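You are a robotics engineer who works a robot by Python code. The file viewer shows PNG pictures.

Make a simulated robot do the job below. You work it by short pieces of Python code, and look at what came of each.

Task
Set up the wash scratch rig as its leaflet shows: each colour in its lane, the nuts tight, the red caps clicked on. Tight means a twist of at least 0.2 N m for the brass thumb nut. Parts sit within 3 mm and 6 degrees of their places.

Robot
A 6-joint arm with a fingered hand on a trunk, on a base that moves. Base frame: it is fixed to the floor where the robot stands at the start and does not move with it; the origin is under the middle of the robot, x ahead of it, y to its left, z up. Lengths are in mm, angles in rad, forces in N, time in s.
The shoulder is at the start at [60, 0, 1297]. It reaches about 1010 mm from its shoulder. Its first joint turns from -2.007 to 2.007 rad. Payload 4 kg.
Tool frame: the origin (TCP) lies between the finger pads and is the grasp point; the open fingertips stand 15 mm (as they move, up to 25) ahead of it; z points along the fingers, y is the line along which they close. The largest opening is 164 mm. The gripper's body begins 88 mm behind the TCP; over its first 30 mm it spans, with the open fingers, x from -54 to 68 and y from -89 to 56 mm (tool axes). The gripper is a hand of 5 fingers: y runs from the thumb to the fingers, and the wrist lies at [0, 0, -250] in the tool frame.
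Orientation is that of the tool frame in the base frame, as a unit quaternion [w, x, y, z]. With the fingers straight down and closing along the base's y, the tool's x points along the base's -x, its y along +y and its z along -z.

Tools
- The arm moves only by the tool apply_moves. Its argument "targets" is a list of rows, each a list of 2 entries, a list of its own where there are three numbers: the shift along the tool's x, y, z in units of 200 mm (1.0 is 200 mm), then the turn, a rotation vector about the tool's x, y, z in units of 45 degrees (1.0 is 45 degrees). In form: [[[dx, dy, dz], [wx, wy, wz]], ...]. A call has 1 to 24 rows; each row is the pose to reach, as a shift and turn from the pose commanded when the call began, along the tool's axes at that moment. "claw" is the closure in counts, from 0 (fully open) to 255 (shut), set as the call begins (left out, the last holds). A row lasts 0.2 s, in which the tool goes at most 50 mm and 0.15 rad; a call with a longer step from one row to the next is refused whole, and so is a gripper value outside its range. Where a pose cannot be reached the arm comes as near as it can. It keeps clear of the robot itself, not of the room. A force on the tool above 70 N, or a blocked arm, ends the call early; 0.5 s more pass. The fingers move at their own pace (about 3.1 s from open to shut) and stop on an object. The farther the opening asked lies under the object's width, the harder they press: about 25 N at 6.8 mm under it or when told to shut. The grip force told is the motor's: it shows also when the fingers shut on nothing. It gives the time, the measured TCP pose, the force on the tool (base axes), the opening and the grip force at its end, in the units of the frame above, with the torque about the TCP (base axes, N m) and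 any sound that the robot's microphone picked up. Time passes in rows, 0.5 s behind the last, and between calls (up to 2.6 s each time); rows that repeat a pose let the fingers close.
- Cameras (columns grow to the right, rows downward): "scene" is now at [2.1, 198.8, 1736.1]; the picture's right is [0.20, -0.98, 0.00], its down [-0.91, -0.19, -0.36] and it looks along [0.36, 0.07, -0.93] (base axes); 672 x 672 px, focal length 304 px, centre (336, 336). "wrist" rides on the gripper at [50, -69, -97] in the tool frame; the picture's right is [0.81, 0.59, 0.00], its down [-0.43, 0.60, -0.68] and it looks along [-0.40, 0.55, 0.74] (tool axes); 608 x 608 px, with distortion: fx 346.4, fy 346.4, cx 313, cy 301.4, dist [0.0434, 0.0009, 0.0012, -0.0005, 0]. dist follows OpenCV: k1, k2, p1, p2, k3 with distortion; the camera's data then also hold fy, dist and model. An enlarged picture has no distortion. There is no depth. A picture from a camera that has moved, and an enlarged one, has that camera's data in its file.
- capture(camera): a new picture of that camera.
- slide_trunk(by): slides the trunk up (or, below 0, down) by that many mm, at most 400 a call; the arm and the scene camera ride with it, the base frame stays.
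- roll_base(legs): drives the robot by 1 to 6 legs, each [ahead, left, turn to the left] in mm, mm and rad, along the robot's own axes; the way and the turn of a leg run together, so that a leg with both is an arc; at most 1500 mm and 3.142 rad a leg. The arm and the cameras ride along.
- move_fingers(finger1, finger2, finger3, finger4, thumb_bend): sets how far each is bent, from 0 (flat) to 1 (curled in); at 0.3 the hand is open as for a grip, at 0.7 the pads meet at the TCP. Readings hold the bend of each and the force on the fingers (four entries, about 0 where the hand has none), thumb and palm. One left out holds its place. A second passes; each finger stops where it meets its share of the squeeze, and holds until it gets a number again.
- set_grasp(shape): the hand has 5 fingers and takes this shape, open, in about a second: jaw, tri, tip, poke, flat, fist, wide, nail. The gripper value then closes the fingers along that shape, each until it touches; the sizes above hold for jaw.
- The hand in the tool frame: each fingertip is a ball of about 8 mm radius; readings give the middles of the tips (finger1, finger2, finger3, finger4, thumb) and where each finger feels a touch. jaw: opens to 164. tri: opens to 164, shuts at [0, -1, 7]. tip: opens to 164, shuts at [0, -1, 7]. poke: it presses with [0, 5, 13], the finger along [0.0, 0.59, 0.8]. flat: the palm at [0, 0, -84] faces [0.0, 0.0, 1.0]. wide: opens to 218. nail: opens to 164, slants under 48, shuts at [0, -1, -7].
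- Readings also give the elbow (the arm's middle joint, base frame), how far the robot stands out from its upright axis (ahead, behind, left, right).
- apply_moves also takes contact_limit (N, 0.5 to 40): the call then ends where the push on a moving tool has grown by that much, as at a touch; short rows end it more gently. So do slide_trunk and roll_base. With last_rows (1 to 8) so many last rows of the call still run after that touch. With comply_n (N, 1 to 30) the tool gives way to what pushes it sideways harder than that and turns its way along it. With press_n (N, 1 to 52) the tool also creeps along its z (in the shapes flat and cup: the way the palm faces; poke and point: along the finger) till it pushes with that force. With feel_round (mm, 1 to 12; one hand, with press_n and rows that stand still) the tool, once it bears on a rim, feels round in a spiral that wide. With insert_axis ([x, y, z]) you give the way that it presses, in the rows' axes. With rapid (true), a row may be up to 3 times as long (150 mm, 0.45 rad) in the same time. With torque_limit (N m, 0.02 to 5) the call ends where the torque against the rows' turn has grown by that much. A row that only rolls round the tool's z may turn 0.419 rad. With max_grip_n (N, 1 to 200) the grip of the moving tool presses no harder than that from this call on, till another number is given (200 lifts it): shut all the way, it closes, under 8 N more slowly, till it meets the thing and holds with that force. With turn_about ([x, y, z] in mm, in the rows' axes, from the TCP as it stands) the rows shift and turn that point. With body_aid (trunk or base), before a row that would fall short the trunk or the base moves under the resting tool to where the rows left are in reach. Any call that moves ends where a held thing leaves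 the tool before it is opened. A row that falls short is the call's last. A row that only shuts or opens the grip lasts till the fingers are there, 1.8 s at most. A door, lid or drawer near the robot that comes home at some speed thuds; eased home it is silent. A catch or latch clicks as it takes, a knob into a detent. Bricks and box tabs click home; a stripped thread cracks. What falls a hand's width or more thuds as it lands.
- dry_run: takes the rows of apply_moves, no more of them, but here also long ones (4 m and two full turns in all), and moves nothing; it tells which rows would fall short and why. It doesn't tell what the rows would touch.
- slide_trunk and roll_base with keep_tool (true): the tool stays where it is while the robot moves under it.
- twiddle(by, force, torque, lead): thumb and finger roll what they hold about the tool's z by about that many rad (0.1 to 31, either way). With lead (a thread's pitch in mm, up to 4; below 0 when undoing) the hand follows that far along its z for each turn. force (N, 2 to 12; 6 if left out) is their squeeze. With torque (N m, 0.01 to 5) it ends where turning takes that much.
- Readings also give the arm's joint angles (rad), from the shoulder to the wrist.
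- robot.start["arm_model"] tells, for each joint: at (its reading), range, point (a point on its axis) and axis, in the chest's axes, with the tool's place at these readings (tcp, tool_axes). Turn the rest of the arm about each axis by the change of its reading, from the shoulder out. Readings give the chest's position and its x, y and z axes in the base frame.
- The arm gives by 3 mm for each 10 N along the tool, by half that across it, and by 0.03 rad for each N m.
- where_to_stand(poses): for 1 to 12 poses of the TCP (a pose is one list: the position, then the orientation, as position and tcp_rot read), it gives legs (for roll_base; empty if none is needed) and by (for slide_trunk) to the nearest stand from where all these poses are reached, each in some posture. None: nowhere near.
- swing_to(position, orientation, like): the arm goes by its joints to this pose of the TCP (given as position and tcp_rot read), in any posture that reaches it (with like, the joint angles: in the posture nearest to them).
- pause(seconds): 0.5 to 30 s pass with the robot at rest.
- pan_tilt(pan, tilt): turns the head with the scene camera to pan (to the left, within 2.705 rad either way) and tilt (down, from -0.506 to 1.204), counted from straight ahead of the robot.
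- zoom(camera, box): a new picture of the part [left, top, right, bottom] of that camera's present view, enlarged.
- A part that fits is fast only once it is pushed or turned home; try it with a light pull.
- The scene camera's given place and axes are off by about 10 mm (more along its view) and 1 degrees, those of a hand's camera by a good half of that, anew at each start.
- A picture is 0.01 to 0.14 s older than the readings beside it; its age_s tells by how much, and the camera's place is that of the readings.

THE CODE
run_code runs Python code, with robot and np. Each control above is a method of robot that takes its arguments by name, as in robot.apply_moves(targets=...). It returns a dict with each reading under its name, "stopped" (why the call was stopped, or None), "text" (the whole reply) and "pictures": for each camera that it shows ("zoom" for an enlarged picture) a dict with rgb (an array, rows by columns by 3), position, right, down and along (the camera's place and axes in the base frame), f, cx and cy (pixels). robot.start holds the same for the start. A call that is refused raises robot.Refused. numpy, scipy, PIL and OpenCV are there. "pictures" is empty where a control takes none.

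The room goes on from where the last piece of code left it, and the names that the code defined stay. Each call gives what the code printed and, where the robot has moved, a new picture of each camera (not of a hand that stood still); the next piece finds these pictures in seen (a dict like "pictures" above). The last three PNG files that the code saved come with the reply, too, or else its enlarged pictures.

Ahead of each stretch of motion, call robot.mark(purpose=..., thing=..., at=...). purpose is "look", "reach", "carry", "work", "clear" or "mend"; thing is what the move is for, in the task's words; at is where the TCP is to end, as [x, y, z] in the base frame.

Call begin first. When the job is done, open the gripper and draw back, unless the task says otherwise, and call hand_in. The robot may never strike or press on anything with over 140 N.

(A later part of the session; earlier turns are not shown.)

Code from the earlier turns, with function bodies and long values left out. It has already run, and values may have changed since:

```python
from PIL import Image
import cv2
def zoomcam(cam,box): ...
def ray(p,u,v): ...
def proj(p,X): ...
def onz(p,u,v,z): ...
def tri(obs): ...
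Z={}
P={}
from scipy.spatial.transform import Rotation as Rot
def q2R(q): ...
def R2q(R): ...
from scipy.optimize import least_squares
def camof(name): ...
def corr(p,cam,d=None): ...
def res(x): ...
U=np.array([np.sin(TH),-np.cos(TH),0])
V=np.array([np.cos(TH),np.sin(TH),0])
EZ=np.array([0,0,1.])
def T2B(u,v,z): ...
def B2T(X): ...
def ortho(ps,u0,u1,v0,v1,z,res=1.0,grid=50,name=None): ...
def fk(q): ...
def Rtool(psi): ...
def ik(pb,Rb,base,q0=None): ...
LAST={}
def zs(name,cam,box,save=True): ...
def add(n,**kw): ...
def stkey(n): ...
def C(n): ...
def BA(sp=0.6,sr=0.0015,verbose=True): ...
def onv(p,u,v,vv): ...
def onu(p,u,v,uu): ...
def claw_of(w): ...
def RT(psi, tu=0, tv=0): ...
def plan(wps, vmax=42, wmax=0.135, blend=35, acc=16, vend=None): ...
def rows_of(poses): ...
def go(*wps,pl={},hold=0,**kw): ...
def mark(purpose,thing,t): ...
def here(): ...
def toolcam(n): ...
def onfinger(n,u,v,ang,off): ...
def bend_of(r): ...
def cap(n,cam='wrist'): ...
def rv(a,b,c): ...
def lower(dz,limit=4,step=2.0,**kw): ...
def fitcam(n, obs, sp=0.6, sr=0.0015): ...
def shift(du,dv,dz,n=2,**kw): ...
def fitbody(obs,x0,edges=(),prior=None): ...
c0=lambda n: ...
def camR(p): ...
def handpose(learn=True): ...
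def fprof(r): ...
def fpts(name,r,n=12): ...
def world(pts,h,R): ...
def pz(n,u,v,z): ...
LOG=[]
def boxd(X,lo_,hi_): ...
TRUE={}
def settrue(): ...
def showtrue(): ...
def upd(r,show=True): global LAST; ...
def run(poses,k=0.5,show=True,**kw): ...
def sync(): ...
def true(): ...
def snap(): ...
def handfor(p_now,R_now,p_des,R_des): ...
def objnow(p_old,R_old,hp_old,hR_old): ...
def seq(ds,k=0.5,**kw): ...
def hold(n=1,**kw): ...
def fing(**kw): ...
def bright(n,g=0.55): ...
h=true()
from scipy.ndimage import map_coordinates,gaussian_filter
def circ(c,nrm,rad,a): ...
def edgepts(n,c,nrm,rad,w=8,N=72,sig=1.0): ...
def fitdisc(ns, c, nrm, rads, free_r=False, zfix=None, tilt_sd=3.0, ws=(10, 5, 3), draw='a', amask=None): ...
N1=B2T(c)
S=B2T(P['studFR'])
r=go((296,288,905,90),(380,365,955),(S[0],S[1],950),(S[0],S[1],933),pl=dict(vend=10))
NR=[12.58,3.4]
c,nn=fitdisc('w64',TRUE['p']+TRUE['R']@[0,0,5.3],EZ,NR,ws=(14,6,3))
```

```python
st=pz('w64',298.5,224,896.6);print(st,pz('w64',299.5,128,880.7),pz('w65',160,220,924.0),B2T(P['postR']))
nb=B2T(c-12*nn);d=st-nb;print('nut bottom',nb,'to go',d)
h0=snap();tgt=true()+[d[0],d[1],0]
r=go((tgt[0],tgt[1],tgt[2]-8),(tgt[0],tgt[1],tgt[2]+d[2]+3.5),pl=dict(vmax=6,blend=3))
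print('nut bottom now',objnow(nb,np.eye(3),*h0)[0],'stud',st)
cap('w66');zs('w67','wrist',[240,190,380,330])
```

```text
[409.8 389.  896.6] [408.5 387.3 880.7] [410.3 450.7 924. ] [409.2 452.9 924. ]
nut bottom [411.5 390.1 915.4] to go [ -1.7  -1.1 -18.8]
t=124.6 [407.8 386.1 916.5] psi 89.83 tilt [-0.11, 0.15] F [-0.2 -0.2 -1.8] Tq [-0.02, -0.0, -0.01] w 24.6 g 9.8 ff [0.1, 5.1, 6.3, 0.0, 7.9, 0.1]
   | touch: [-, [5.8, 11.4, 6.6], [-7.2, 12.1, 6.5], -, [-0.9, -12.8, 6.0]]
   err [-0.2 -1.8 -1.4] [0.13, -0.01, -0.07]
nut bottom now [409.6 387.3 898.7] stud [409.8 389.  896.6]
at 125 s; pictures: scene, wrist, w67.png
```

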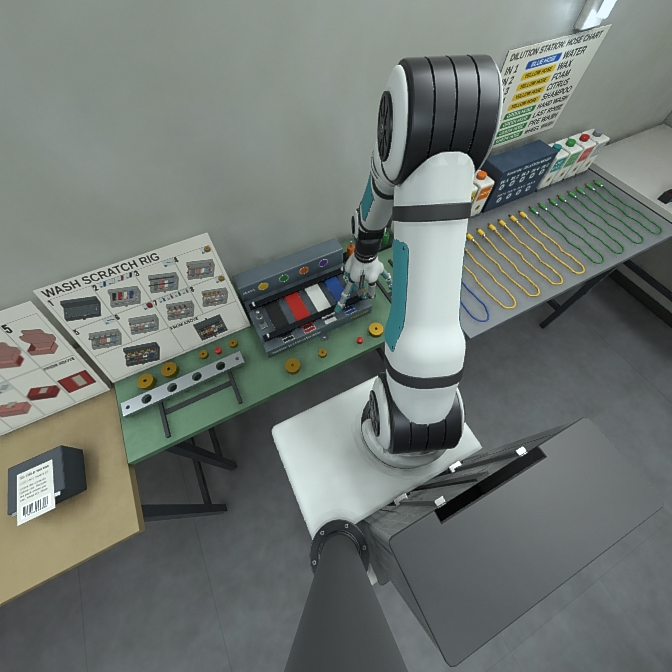

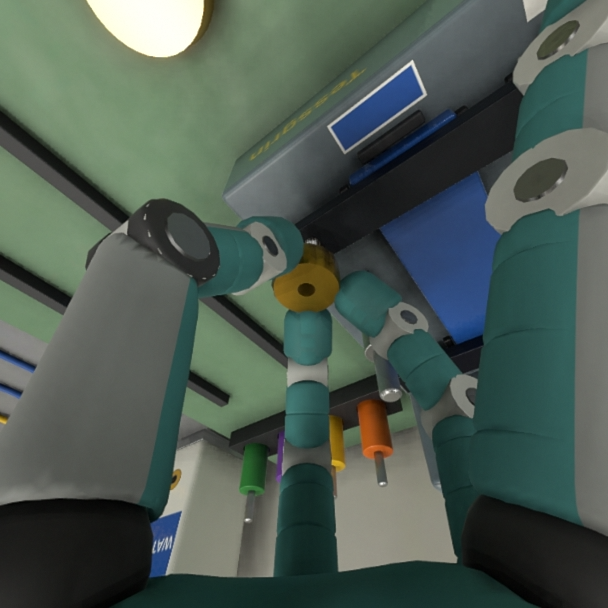

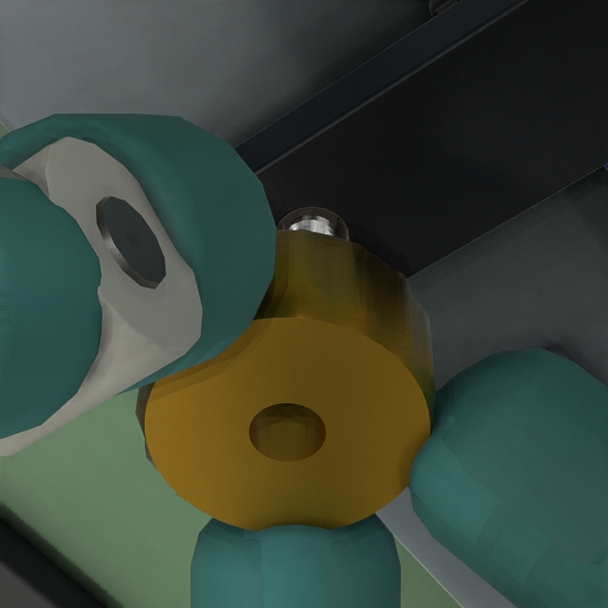

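```python
def jac(q):
    p,R=fk(q);J=[]
    for j in(0,1,3,4,5,6):
        qq=np.array(q,float);qq[j]+=1e-4;p2,R2=fk(qq);J.append(np.r_[p2-p,Rot.from_matrix(R2@R.T).as_rotvec()]/1e-4)
    Rc=np.array(LAST['chest axes']).T;J=np.array(J).T;return np.vstack([Rc@J[:3],Rc@J[3:]])
for L in LOG:
    if L['stopped']: continue
    D=L['R0']@L['c0'][1].T
    dc=D@(L['poses'][-1][0]-L['c0'][0]);de=(L['p1']-L['p0'])-dc
    Rexp=D@L['poses'][-1][1];dr=Rot.from_matrix(L['R1']@Rexp.T).as_rotvec()
    dq=(np.array(L['q1'])-L['q0'])[[0,1,3,4,5,6]]
    print(B2T(dc),'de',B2T(de),np.round(np.degrees(B2T(dr)),2),'dq(mrad)',np.round(dq*1000),'eq',np.linalg.solve(jac(L['q1']),np.r_[de,dr])*1000,'chest',np.round(L['ch1'][2]-L['ch0'][2],1))
print(pz('w67',313.5,240,880.7),pz('w66',389,395,924))
```

```text
[397.7 200.6  74.2] de [ 4.7  0.5 -0.2] [ 0.  -0.1 -0. ] dq(mrad) [  970.  -186.    90.   642.  -131. -1576.] eq [  9.1   1.5  -2.    3.2   0.3 -12. ] chest 0.8
[ 0.1 -5.4 -0.8] de [-1.3 -0.9  1.9] [-0.1  0.3 -0.2] dq(mrad) [ 11.   1. -19.  79.  69. -86.] eq [-1.  -5.6  2.8  9.2  4.7 -3. ] chest 0.0
[ -0.4  -0.  -18. ] de [-1.5  1.5 -0.9] [ 0.1 -0.1  0.1] dq(mrad) [ -2.  44.  -9.  10. -34. -10.] eq [-4.1  4.1 -4.  -9.2 -2.  10.7] chest 0.0
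[  9.7 -70.9  65. ] de [-1.7  0.5  0.4] [ 0.2 -0.1 -0. ] dq(mrad) [  10. -216.  105. -128.  286.  128.] eq [-4.9 -1.6  1.3 -4.5 -3.1  8.7] chest 0.0
[  31.6 -148.   -97. ] de [ 1.7 -0.9 -0.2] [-0.1  0.2  0.3] dq(mrad) [ 125.   87.  330.   14. -329. -149.] eq [  8.4   0.8  -0.4  17.3   2.5 -31. ] chest -1.1
[ -0.3  -0.1 -20.2] de [-0.5 -0.7 -0.3] [-0.  0.  0.] dq(mrad) [ -3.  66. -16.   7. -52.  -1.] eq [-0.9  0.4  1.6  2.2 -1.8 -1.7] chest 0.0
[0. 0. 0.] de [ 0.  -0.2 -0.1] [ 0.  0. -0.] dq(mrad) [ 0.  0.  2.  0.  0. -2.] eq [ 0.3  0.2  0.5  1.  -0.7 -1.3] chest 0.0
[114.1 104.1  95.2] de [ 0.5 -0.8  0.5] [ 0.1  0.2 -0.2] dq(mrad) [ 213.  -92. -341.  -19.  431. -183.] eq [ 3.9 -2.1  1.8  7.1  0.6 -5.9] chest 0.0
[ -1.5  -1.8 -15.2] de [-0.4 -1.  -1.5] [ 0.1 -0.1  0. ] dq(mrad) [  0.  31.   9.   0. -42.   0.] eq [-0.6  0.6  5.1 -2.6 -8.2  2.4] chest -0.8
[407.5 388.3 880.7] [409.2 450.8 924. ]
at 125 s; pictures: none, as the robot has not moved
```

```python
def nutpose(n='wN',box=[240,190,380,330],z0=5.5,ws=(14,6,3),rads=None):
    zs(n,'wrist',box,False)
    c,nn=fitdisc(n,TRUE['p']+TRUE['R']@[0,0,z0],EZ,rads or NR,ws=ws)
    print('  in tool',TRUE['R'].T@(c-TRUE['p']));return c,nn
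sync()
r=seq([(-0.8,2.0,0),(-0.8,2.0,-1.5),(-0.8,2.0,-3),(-0.8,2.0,-4.5),(-0.8,2.0,-6),(-0.8,2.0,-7.5)],contact_limit=2)
c,nn=nutpose()
```

```text
t=126.3 [408.6 389.4 910.8] psi 89.85 tilt [-0.08, 0.07] F [-1.4  0.5 -0.3] Tq [-0.01, 0.01, 0.0] w 24.6 g 9.8 ff [0.1, 5.3, 6.2, 0.0, 7.9, 0.0]
   | touch: [-, [6.0, 11.9, 5.9], [-8.4, 12.9, 5.4], -, [-0.8, -13.2, 6.4]]
   err [1.6 1.3 1.8] [-0.08, -0.03, 0.02]
  disc [410.5 390.5 905.2] lean [0.5, 0.3] r [12.58, 3.4] inl 0.89
  in tool [-1.9  1.   5.6]
at 126 s; pictures: scene, wrist, a.png
```

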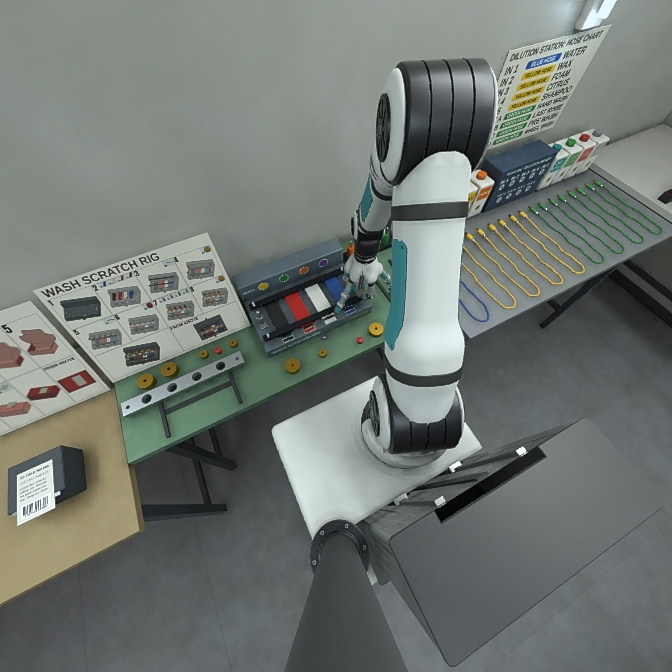

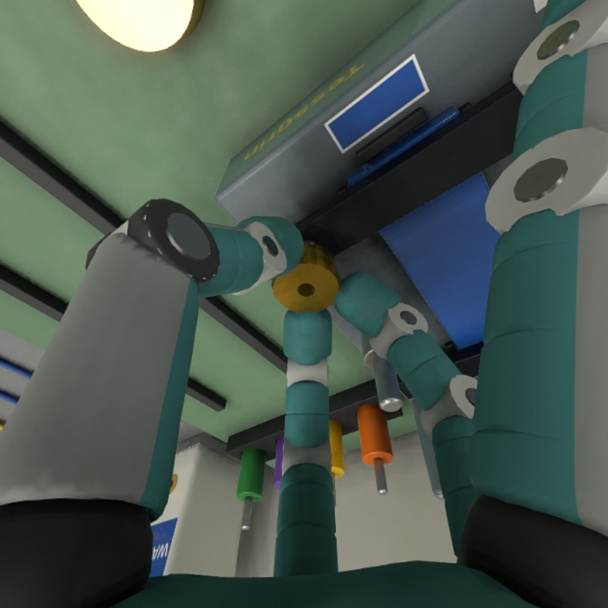

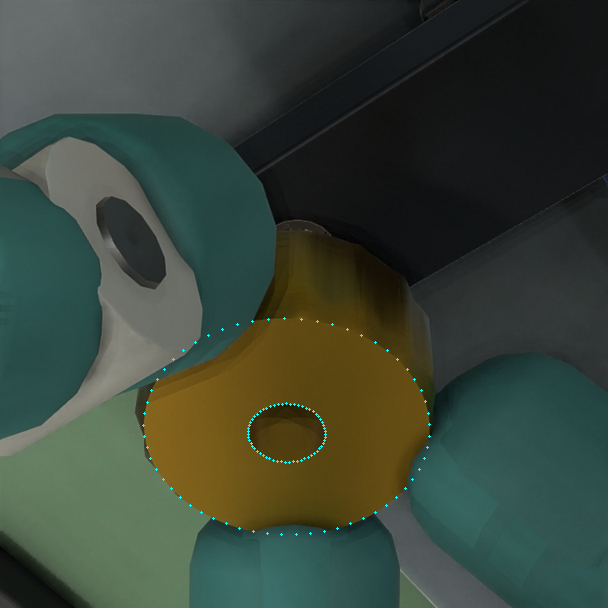

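```python
r=seq([(-0.3,0,-1.5),(-0.3,0,-3),(-0.3,0,-4.5),(-0.3,0,-6),(-0.3,0,-7.5),(-0.3,0,-9)],contact_limit=2.5)
c,nn=nutpose()
```

```text
t=128.2 [407.4 390.8 901.6] psi 89.87 tilt [-0.09, 0.0] F [ 1.7 -0.5 -0.6] Tq [0.01, -0.0, 0.02] w 24.6 g 9.4 ff [0.0, 4.3, 7.0, 0.0, 7.6, 0.1]
   | touch: [-, [5.1, 10.9, 5.8], [-9.0, 11.2, 5.7], -, [-0.8, -13.2, 6.2]]
   | stopped in row 6: the force on the tool changed by as much as was asked; the commanded pose now lies on the row's line, as far along as the tool got
  disc [407.6 389.6 897.8] lean [-7.0, 5.5] r [12.58, 3.4] inl 0.48
  in tool [-0.2 -1.2  3.7]
at 128 s; pictures: scene, wrist, a.png
```

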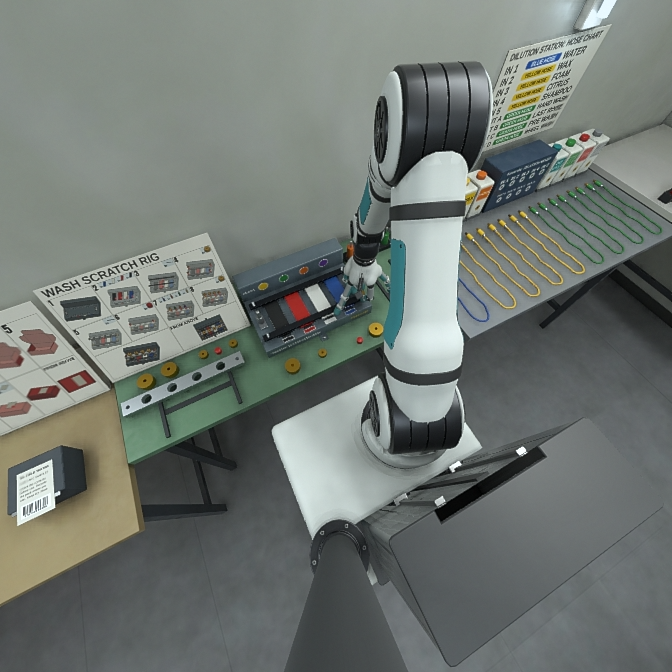

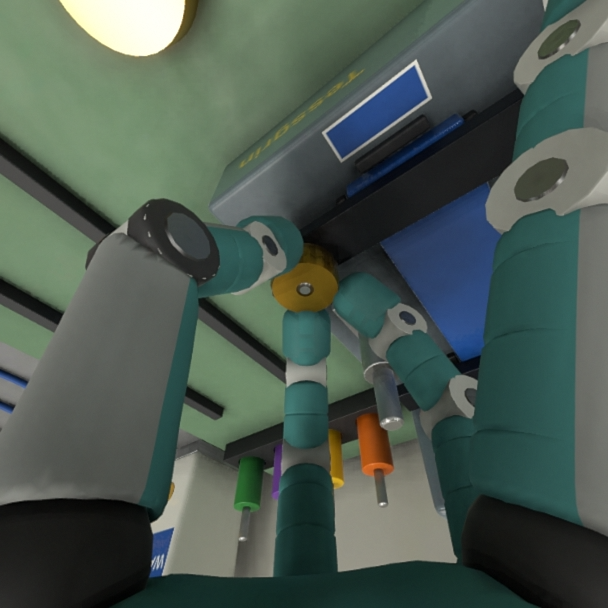

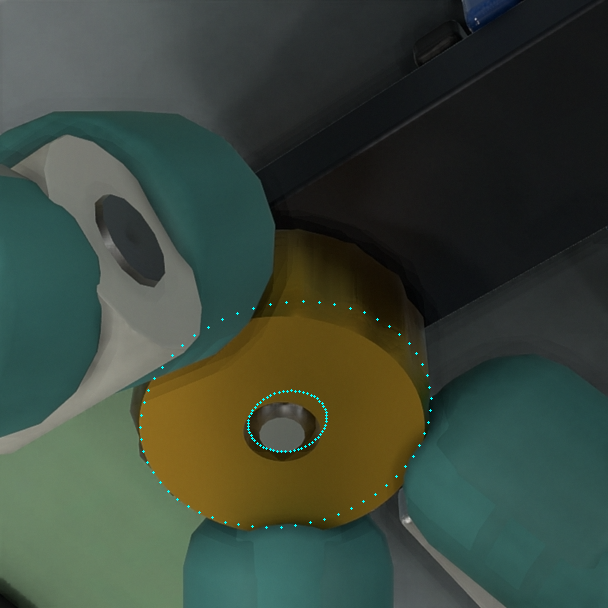

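```python
r=seq([(0.8,-0.6,-1),(0.8,-0.6,-2),(0.8,-0.6,-3),(0.8,-0.6,-4),(0.8,-0.6,-5)],contact_limit=3.5)
c,nn=nutpose(rads=[12.58],ws=(10,5,3));print(r['fingertips'])
```

```text
t=129.4 [408.  390.6 901.2] psi 89.84 tilt [-0.09, 0.04] F [-0.8  0.7  1. ] Tq [-0.01, -0.04, -0.01] w 24.7 g 10.1 ff [0.0, 5.8, 7.6, 0.1, 7.6, 0.0]
   | touch: [-, [6.1, 10.8, 5.6], [-7.5, 11.6, 5.7], -, [-1.5, -12.7, 6.3]]
   | stopped in row 4: the force on the tool changed by as much as was asked; the commanded pose now lies on the row's line, as far along as the tool got
  disc [407.7 389.6 898. ] lean [-5.9, 2.1] r [12.58] inl 0.67
  in tool [ 0.3 -1.   3.2]
[[96.6, -32.2, 1.9], [10.2, 15.1, 5.3], [-11.6, 16.1, 6.3], [-89.1, -28.8, 6.5], [-0.5, -18.7, 5.4]]
at 129 s; pictures: scene, wrist, a.png
```

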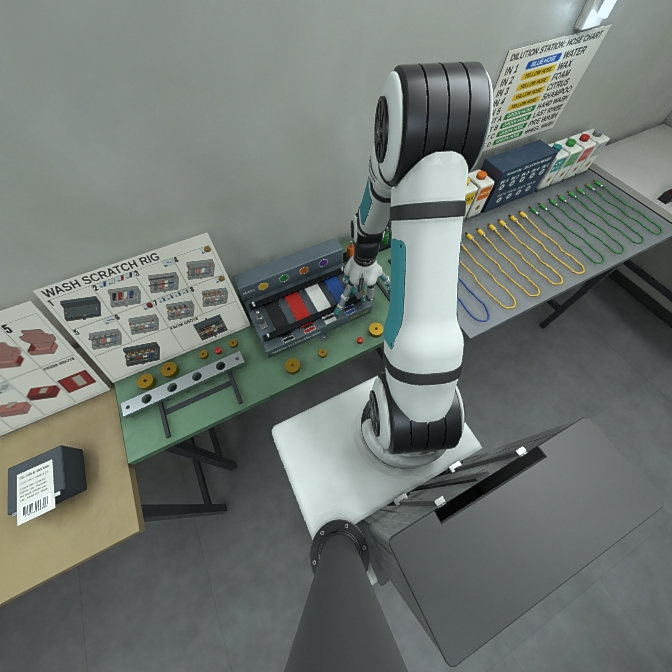

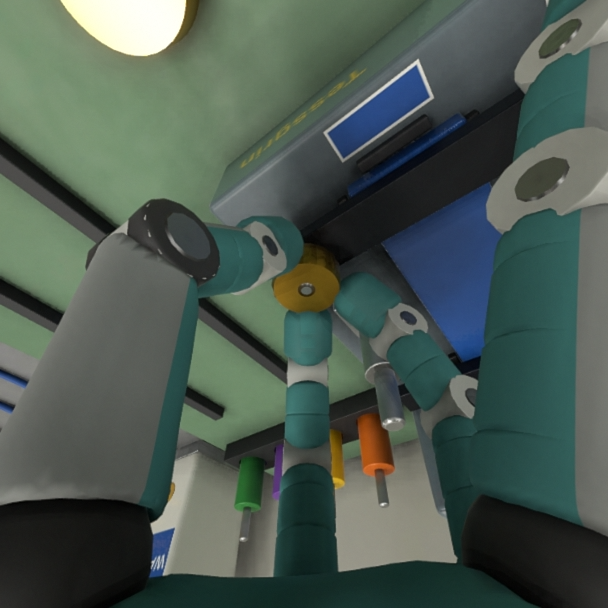

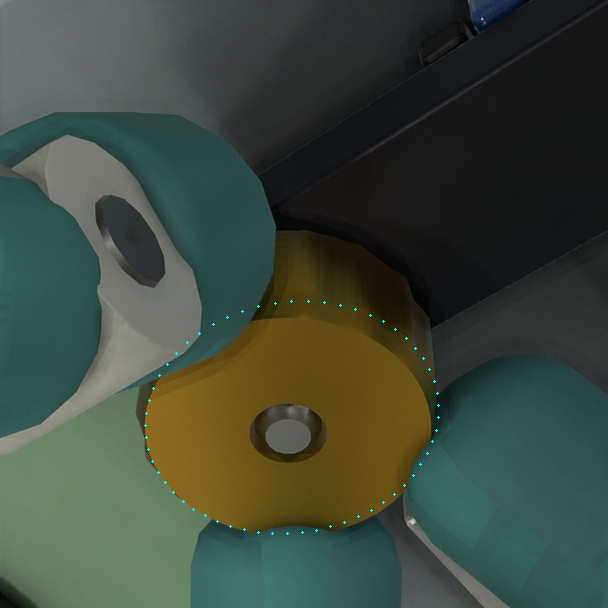

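```python
mark('work','brass thumb nut',(408,390.5,898))
r=upd(robot.twiddle(by=3.0,lead=1.0,torque=0.28,force=6));print(r['text'])
zs('wN','wrist',[240,190,380,330])
```

```text
t=146.0 [408.4 389.4 901.3] psi 37.54 tilt [0.37, -0.03] F [ 0.6 -0.1  0.2] Tq [-0.01, 0.01, -0.03] w 33.4 g 0.0 ff [0.0, 0.0, 0.0, 0.0, 0.0, 0.1]
   | mean force: [0.18, 0.01, -0.01]
   | fingers rolled: 3.002
   | strokes: 3
time: 146.0
position: [561.4, 64.5, 900.9]
tcp_rot: [0.002, 0.704, 0.71, 0.001]
ft_force: [0.4, -0.4, 0.2]
mean force: [0.18, 0.01, -0.01]
wrist_torque: [0.0, 0.01, -0.03]
gripper_width: 33.4
finger_force: 0.0
shape: tip
bend: [0.0, 0.62, 0.62, 0.0, 0.62]
finger forces: [0.0, 0.0, 0.0, 0.0, 0.0, 0.1]
fingertips: [[112.8, -36.0, -10.9], [14.4, 19.5, 6.8], [-14.6, 21.3, 7.0], [-111.1, -36.1, -9.2], [-0.2, -24.9, 7.2]]
joint angles: [0.368, 0.555, 0.0, 2.08, -0.009, 0.504, 0.546]
elbow: [367.2, -56.1, 1488.3]
trunk travel left (down, up): [-735.0, 255.0]
robot x, y, heading: [138.3, -218.1, 0.918]
stands out: [560.0, 313.0, 308.0, 308.0]
chest position: [140.4, -216.8, 1205.9]
chest axes: [[0.6083, 0.7937, -0.0013], [-0.7937, 0.6083, -0.0002], [0.0007, 0.0012, 1.0]]
head pan, tilt: [-0.449, 1.051]
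fingers rolled: 3.002
strokes: 3
at 146 s; pictures: scene, wrist, wN.png
```

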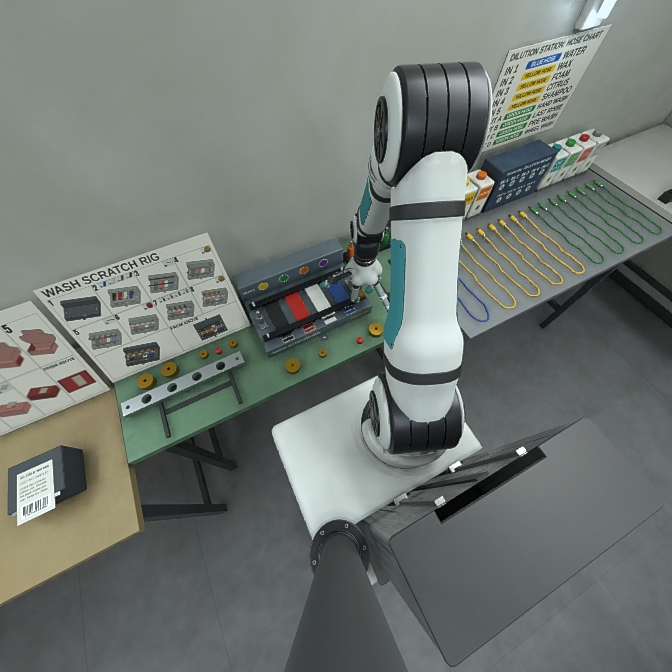

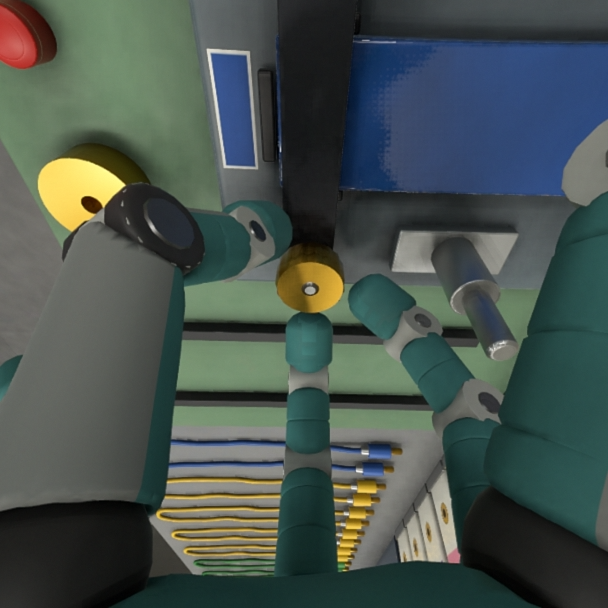

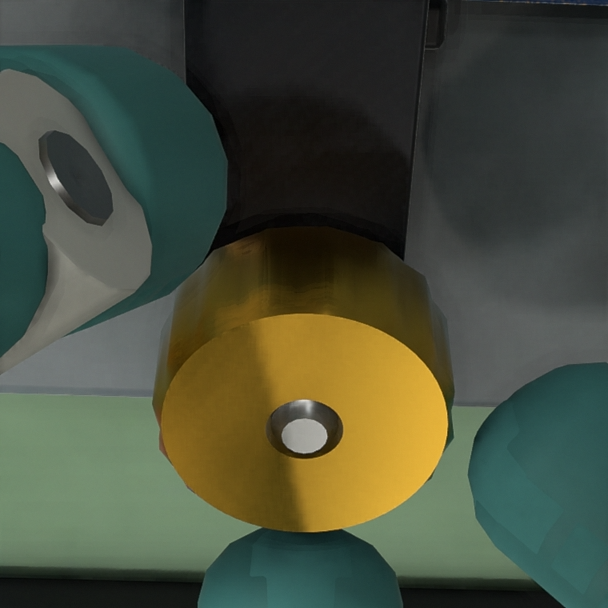

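```python
def seed(n,u,v,z): return onz(C(n),u,v,z)
c,nn=fitdisc('wN',seed('wN',304.5,429,895.6),EZ,[12.58,3.4],ws=(4,3))
print('in tool',TRUE['R'].T@(c-TRUE['p']),'tip',pz('wN',304.5,436,896.6))
t=np.array(LAST['fingertips']);print(proj(toolcam('wN'),t))
```

```text
disc [410.  390.1 895.8] lean [-0.2, 0.0] r [12.58, 3.4] inl 0.97
in tool [-0.4  1.6  5.5] tip [410.  390.1 896.6]
[[ 2173.1 -1200.5]
 [  546.6   478.5]
 [  300.9   610.5]
 [ -866.3   793.2]
 [  113.1   215. ]]
at 146 s; pictures: a.png
```

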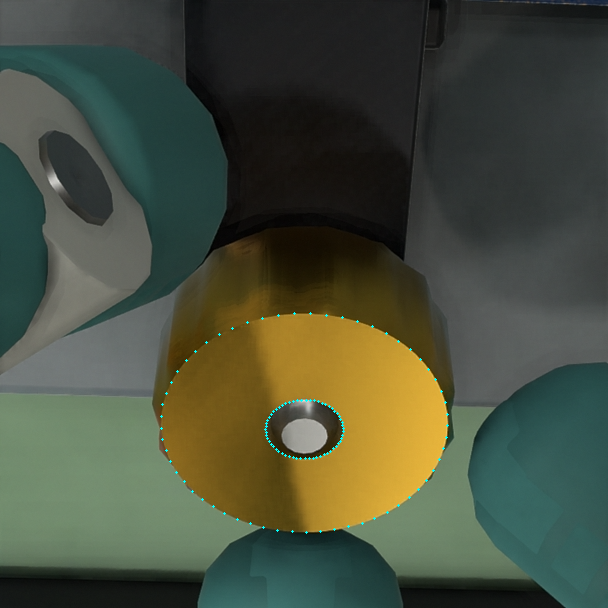

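```python
def roll(ang,step=0.3,lead=0.0,pre=0,off=(0,0,0),**kw):
    # turn about the tool's z; off = tool-frame shift spread over the rows
    if 'w' in kw: kw['claw']=claw_of(kw.pop('w'))
    n=int(np.ceil(abs(ang)/step))+1;t=np.arange(1,n+1)/n;e=1.0/n
    f=np.where(t<e,t*t/(2*e),np.where(t>1-e,(1-e)-(1-t)**2/(2*e),t-e/2))/(1-e) if n>2 else t
    rows=[[[0,0,0],[0,0,0]]]*pre+[[[off[0]*x/200,off[1]*x/200,(off[2]+lead*ang/(2*np.pi))*x/200],[0,0,ang*x/(np.pi/4)]] for x in f]
    q0=LAST['joint angles'][6];r=upd(robot.apply_moves(targets=rows,**kw));sync()
    print('   turned %.2f, q6 %.2f'%(r['joint angles'][6]-q0,r['joint angles'][6]));return r
def nutlook(n='wN',z=None,save=True):
    zs(n,'wrist',[240,190,380,330],save)
r=roll(2.35,step=0.25,lead=1.0,pre=1,w=20,max_grip_n=10,torque_limit=0.12);print(r['fingertips'])
nutlook()
```

```text
t=149.7 [410.6 390.2 901.3] psi -96.85 tilt [0.09, -0.11] F [1.8 0.1 0.8] Tq [-0.02, -0.0, 0.02] w 23.8 g 6.8 ff [0.0, 3.7, 1.9, 0.1, 4.8, 0.0]
   | touch: [-, [8.8, 9.2, 7.1], [-8.6, 10.0, 5.8], -, [-0.4, -12.9, 7.0]]
   turned 2.35, q6 2.89
[[88.3, -28.3, 4.8], [11.4, 14.8, 6.2], [-10.5, 15.9, 6.1], [-88.8, -28.7, 5.4], [0.0, -19.5, 5.9]]
at 150 s; pictures: scene, wrist, wN.png
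```

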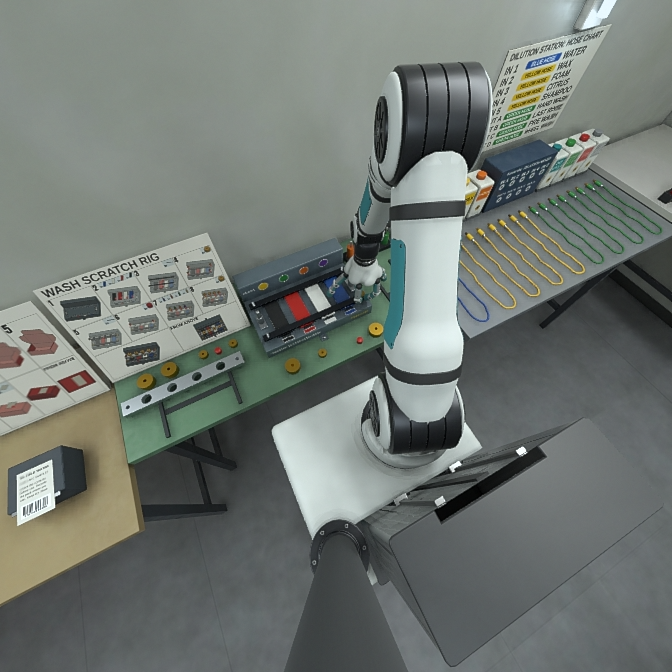

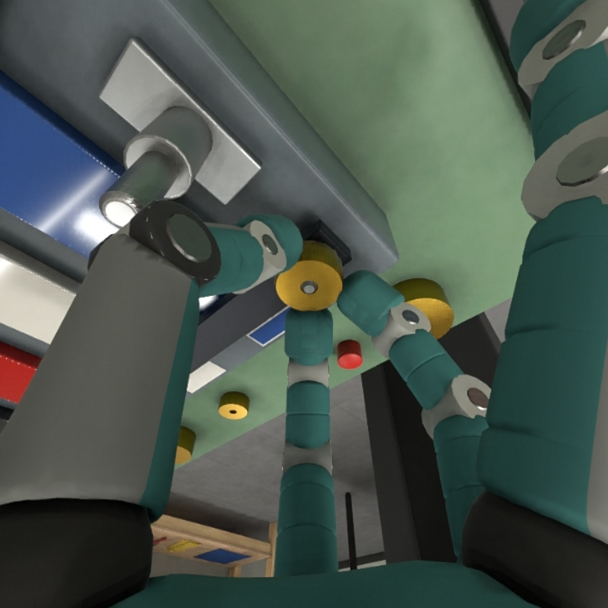

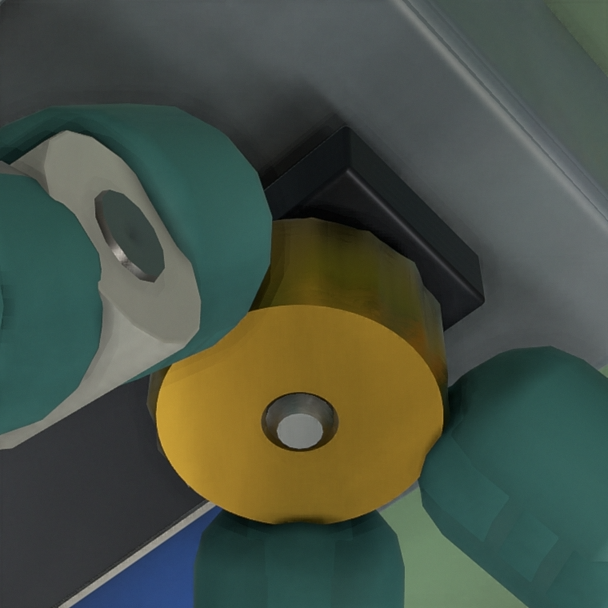

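```python
def stroke(grip=10,lim=0.12,step=0.33,qa=-2.88,qb=2.88,off=(0,0,0)):
    r=roll(qa-LAST['joint angles'][6],step=0.36,pre=1,w=31,torque_limit=0.15,off=off)
    if r['stopped']: return r
    return roll(qb-LAST['joint angles'][6],step=step,lead=1.0,pre=1,w=20,max_grip_n=grip,torque_limit=lim)
r=stroke();nutlook()
```

```text
t=154.8 [410.5 390.3 902.8] psi -126.25 tilt [0.22, 0.0] F [ 1.  -0.3 -0.5] Tq [0.0, -0.02, 0.02] w 29.8 g 0.2 ff [0.0, 0.0, 0.0, 0.0, 0.0, 0.0]
   turned -5.78, q6 -2.88
t=160.0 [409.5 389.7 899.9] psi -96.55 tilt [0.25, 0.1] F [1.  0.1 0.5] Tq [0.05, 0.03, 0.03] w 24.5 g 9.6 ff [0.1, 4.2, 2.9, 0.0, 7.0, 0.1]
   | touch: [-, [7.3, 9.1, 5.7], [-9.7, 9.8, 6.2], -, [0.3, -13.0, 5.7]]
   turned 5.77, q6 2.88
at 160 s; pictures: scene, wrist, wN.png
```

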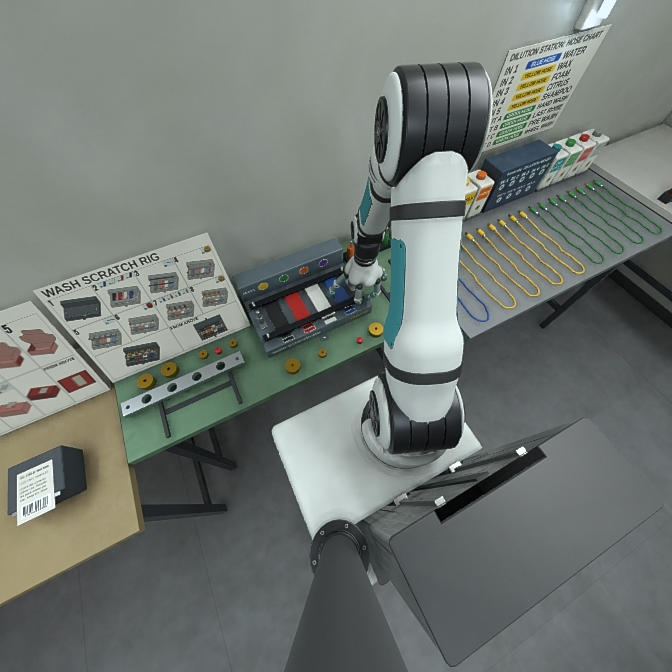

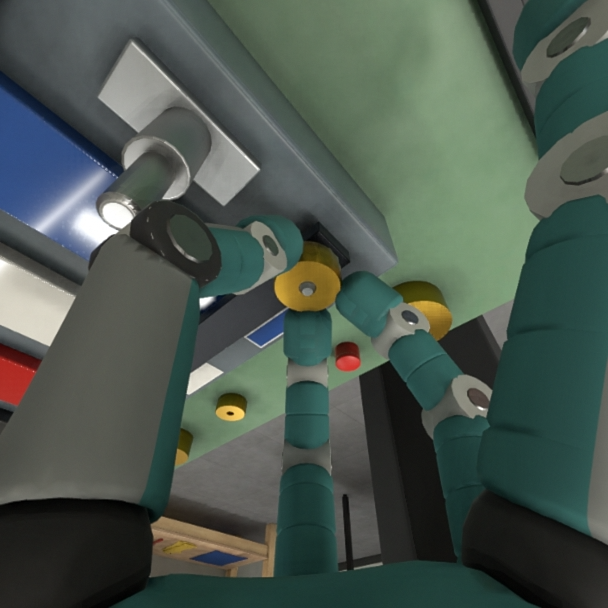

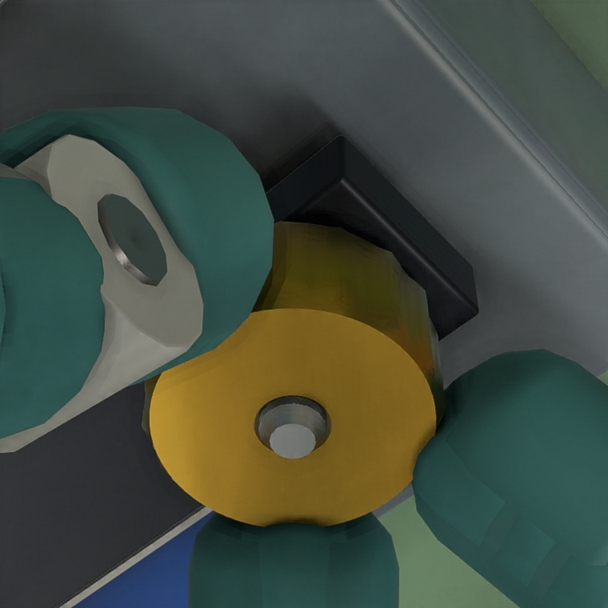

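```python
r=stroke();nutlook()
```

```text
t=164.8 [409.7 389.3 899.5] psi -125.99 tilt [0.05, -0.14] F [ 0.1 -0.7  0.3] Tq [-0.03, 0.03, 0.01] w 30.6 g 0.0 ff [0.1, 0.1, 0.0, 0.0, 0.1, 0.0]
   turned -5.77, q6 -2.89
t=169.7 [408.7 389.7 899.1] psi -97.08 tilt [0.22, -0.18] F [ 1.7 -0.7  0.9] Tq [0.02, -0.01, 0.03] w 23.9 g 10.5 ff [0.1, 4.2, 5.5, 0.1, 8.4, 0.0]
   | touch: [-, [7.7, 10.5, 6.6], [-8.5, 9.7, 6.0], -, [0.2, -14.1, 5.8]]
   turned 5.79, q6 2.90
at 170 s; pictures: scene, wrist, wN.png
```

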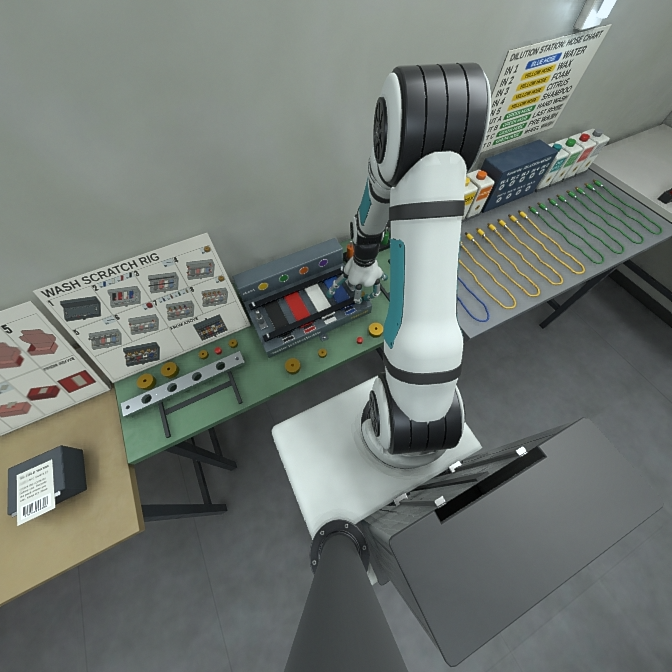

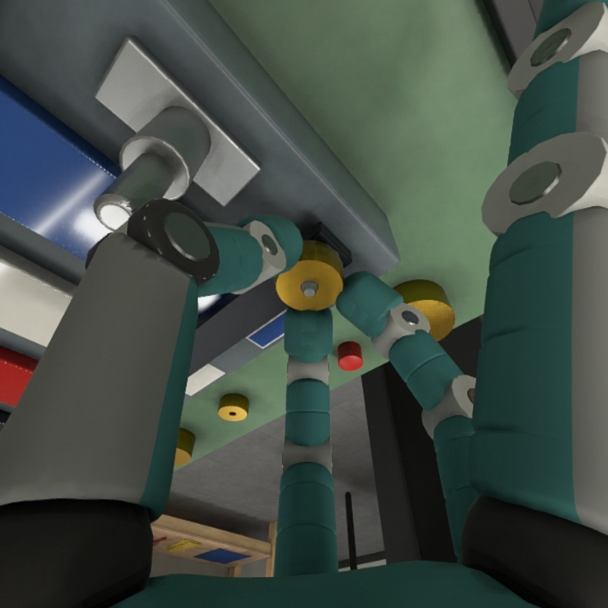

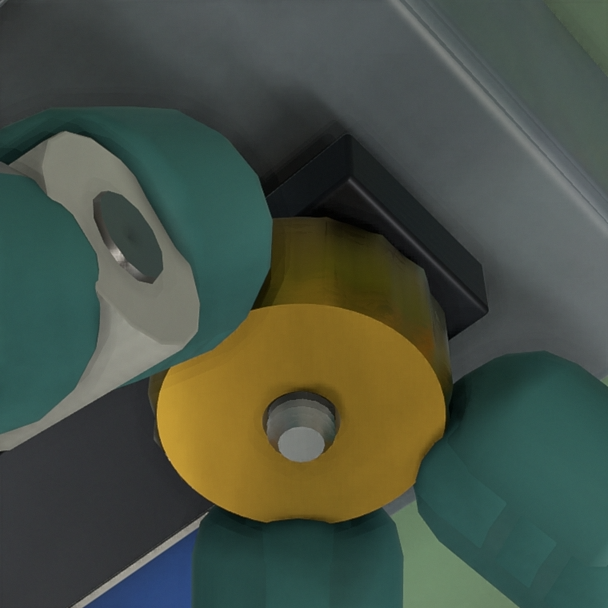

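```python
r=stroke(step=0.28,lim=0.12);nutlook()
```

```text
t=174.8 [410.4 391.3 898.9] psi -125.77 tilt [-0.06, -0.1] F [-0.1 -0.1 -0.3] Tq [-0.02, -0.04, -0.02] w 31.8 g 0.0 ff [0.0, 0.0, 0.0, 0.0, 0.1, 0.1]
   turned -5.79, q6 -2.90
t=180.4 [408.5 389.8 897.8] psi -97.09 tilt [0.08, 0.14] F [1.  0.6 0.6] Tq [-0.0, -0.01, 0.0] w 26.4 g 10.0 ff [0.0, 4.5, 3.5, 0.0, 6.9, 0.0]
   | touch: [-, [8.6, 10.5, 6.3], [-8.1, 10.1, 5.7], -, [-0.4, -14.2, 4.8]]
   turned 5.78, q6 2.89
at 180 s; pictures: scene, wrist, wN.png
```

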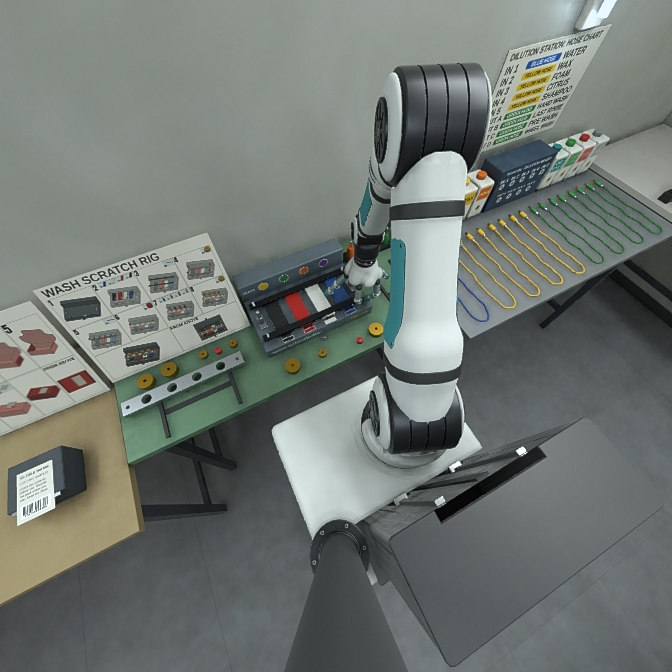

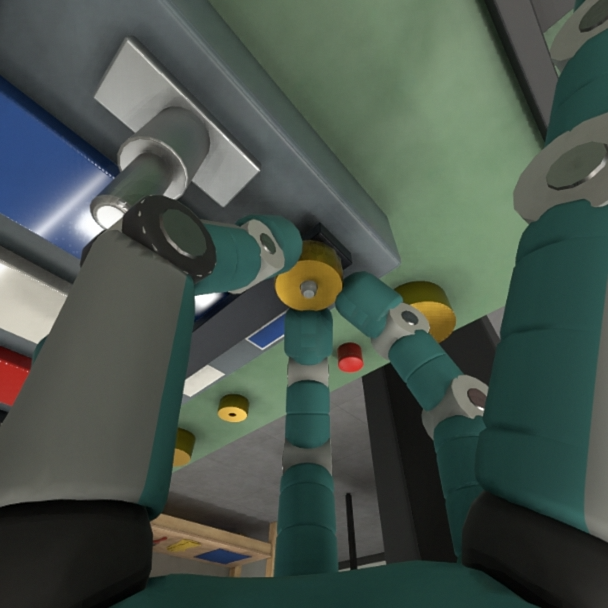

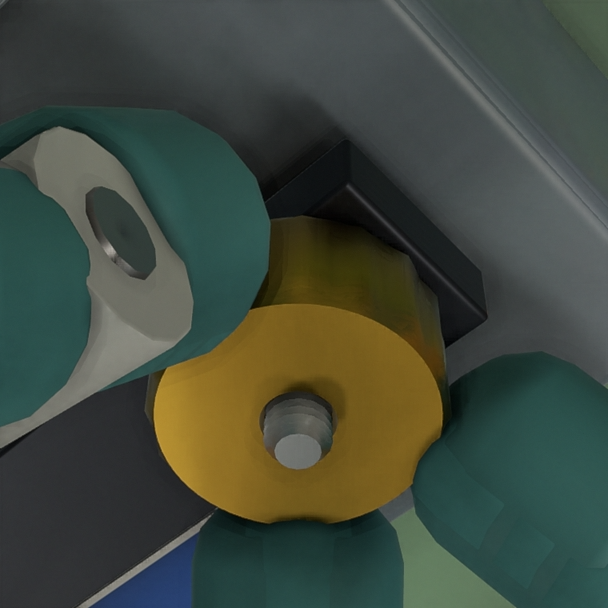

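```python
c,nn=fitdisc('wN',seed('wN',298.5,420,892.3),EZ,[12.58],ws=(4,3))
o=C('wN')['position'];dirn=(o-c)[:2]/np.linalg.norm((o-c)[:2])
for hh in(11,11.5,12,12.5): print(hh,proj(C('wN'),c+np.r_[dirn*12.9,-hh]))
for z in(879.5,880.5,881.5): a_,b_=pz('wN',349,183,z),pz('wN',487,317,z);print(z,a_,b_,np.linalg.norm(a_-b_))
r=roll(-2.88-LAST['joint angles'][6],step=0.36,pre=1,w=31,torque_limit=0.15,off=(0,0,-0.5))
r=roll(5.7,step=0.27,lead=0.3,pre=1,w=20,max_grip_n=10,torque_limit=0.12);nutlook()
```

```text
disc [408.4 389.6 892.6] lean [0.2, 0.0] r [12.58] inl 0.87
11 [[300.5 227. ]]
11.5 [[300.6 223.8]]
12 [[300.6 220.7]]
12.5 [[300.6 217.6]]
879.5 [422.4 398.5 879.5] [422.5 379.2 879.5] 19.32080606316301
880.5 [422.7 399.  880.5] [422.9 379.8 880.5] 19.151461354031124
881.5 [423.1 399.4 881.5] [423.2 380.5 881.5] 18.98211664489907
t=185.2 [410.4 390.1 897.8] psi -126.55 tilt [0.38, -0.08] F [ 1.9  0.4 -0.2] Tq [0.03, -0.01, -0.01] w 29.1 g 0.1 ff [0.0, 0.1, 0.0, 0.0, 0.6, 0.0]
   | touch: [-, -, -, -, [0.4, -13.4, 6.5]]
   turned -5.75, q6 -2.87
t=191.1 [409.7 388.8 897.5] psi -92.92 tilt [0.16, -0.18] F [ 1.7  1.  -0.1] Tq [-0.0, -0.01, 0.04] w 26.1 g 9.7 ff [0.0, 4.0, 3.8, 0.0, 7.3, 0.0]
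   | touch: [-, [7.5, 9.9, 4.7], [-8.9, 9.2, 6.3], -, [0.0, -14.2, 6.6]]
   turned 5.69, q6 2.82
at 191 s; pictures: scene, wrist, a.png, wN.png
```

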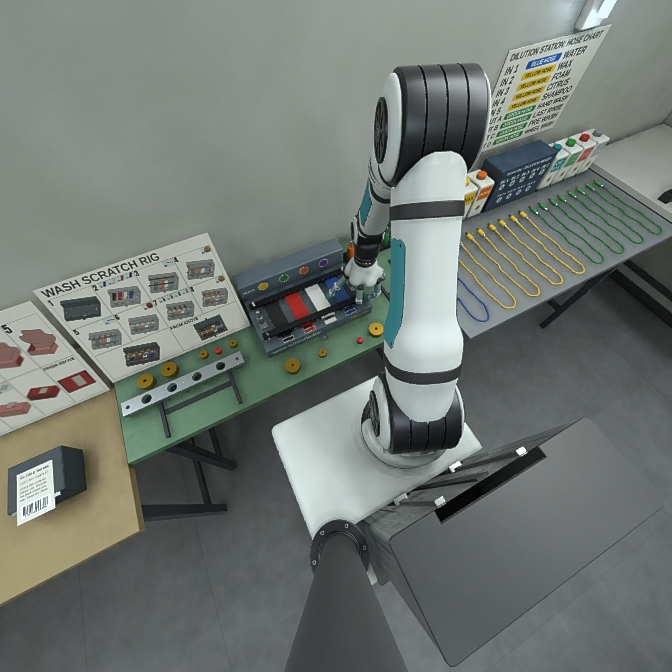

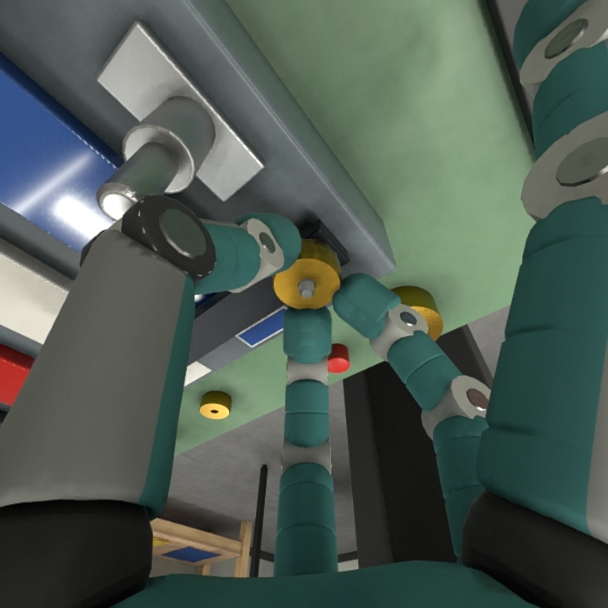

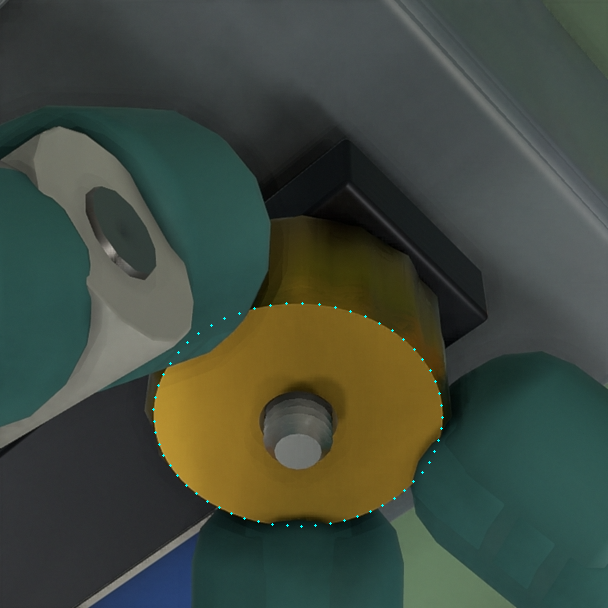

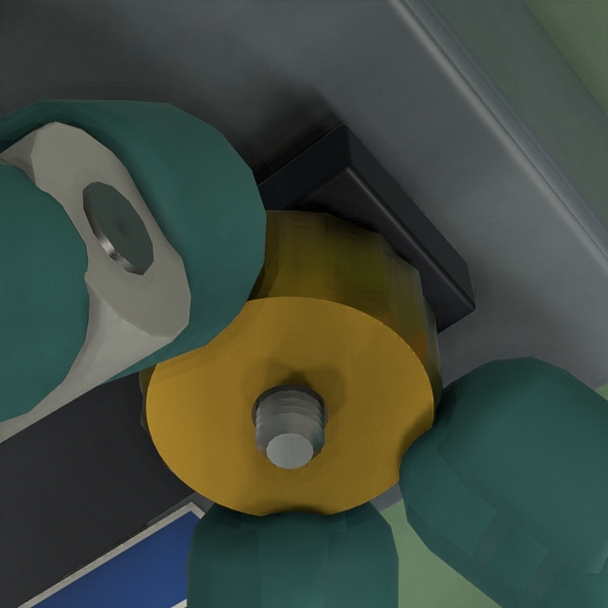

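```python
r=roll(-2.88-LAST['joint angles'][6],step=0.36,pre=1,w=32,torque_limit=0.15,off=(0,0,1.0))
r=roll(5.7,step=0.27,lead=0.3,pre=1,w=20,max_grip_n=10,torque_limit=0.12);nutlook()
```

```text
t=196.1 [409.6 389.6 898.7] psi -126.14 tilt [0.24, 0.07] F [-0.1  1.   0.8] Tq [-0.03, 0.02, 0.0] w 32.5 g 0.0 ff [0.0, 0.0, 0.0, 0.1, 0.0, 0.0]
   turned -5.70, q6 -2.88
t=201.9 [409.8 390.4 897.5] psi -68.51 tilt [0.07, 0.0] F [ 2.7  0.9 -0.2] Tq [-0.03, -0.02, -0.03] w 25.4 g 10.0 ff [0.0, 4.0, 5.1, 0.0, 7.4, 0.0]
   | touch: [-, [5.1, 10.9, 5.4], [-8.2, 8.6, 5.2], -, [0.1, -13.7, 5.9]]
   | stopped in row 24: the torque grew by the amount asked; the commanded pose is now the measured one
   turned 5.27, q6 2.39
at 202 s; pictures: scene, wrist, wN.png
```

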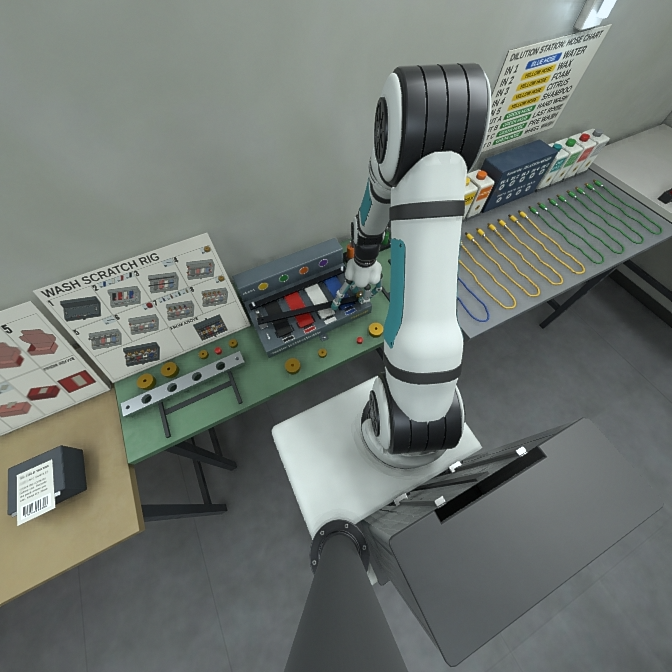

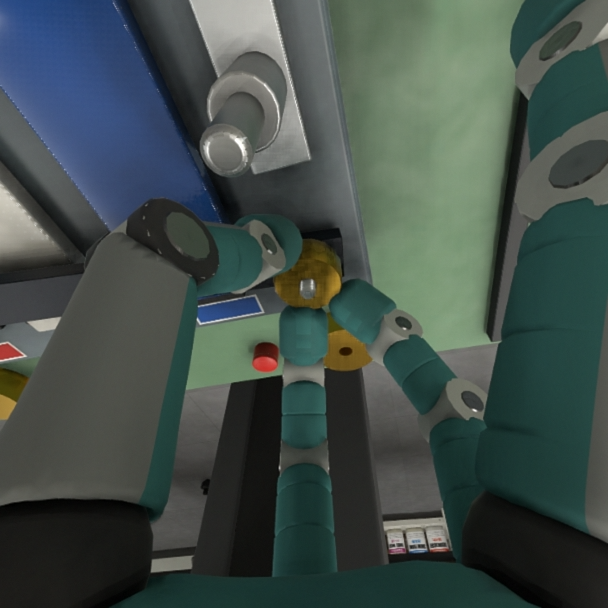

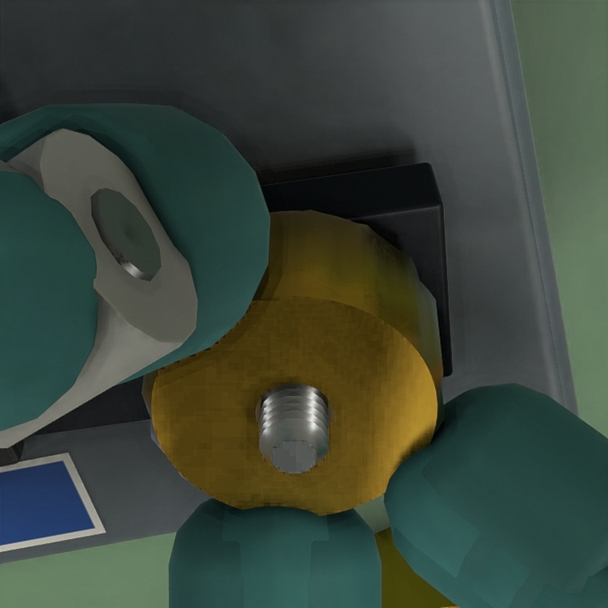

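```python
zs('sA','scene',[240,250,380,390]);zs('sB','scene',[240,280,310,350])
```

```text
at 202 s; pictures: sA.png, sB.png
```

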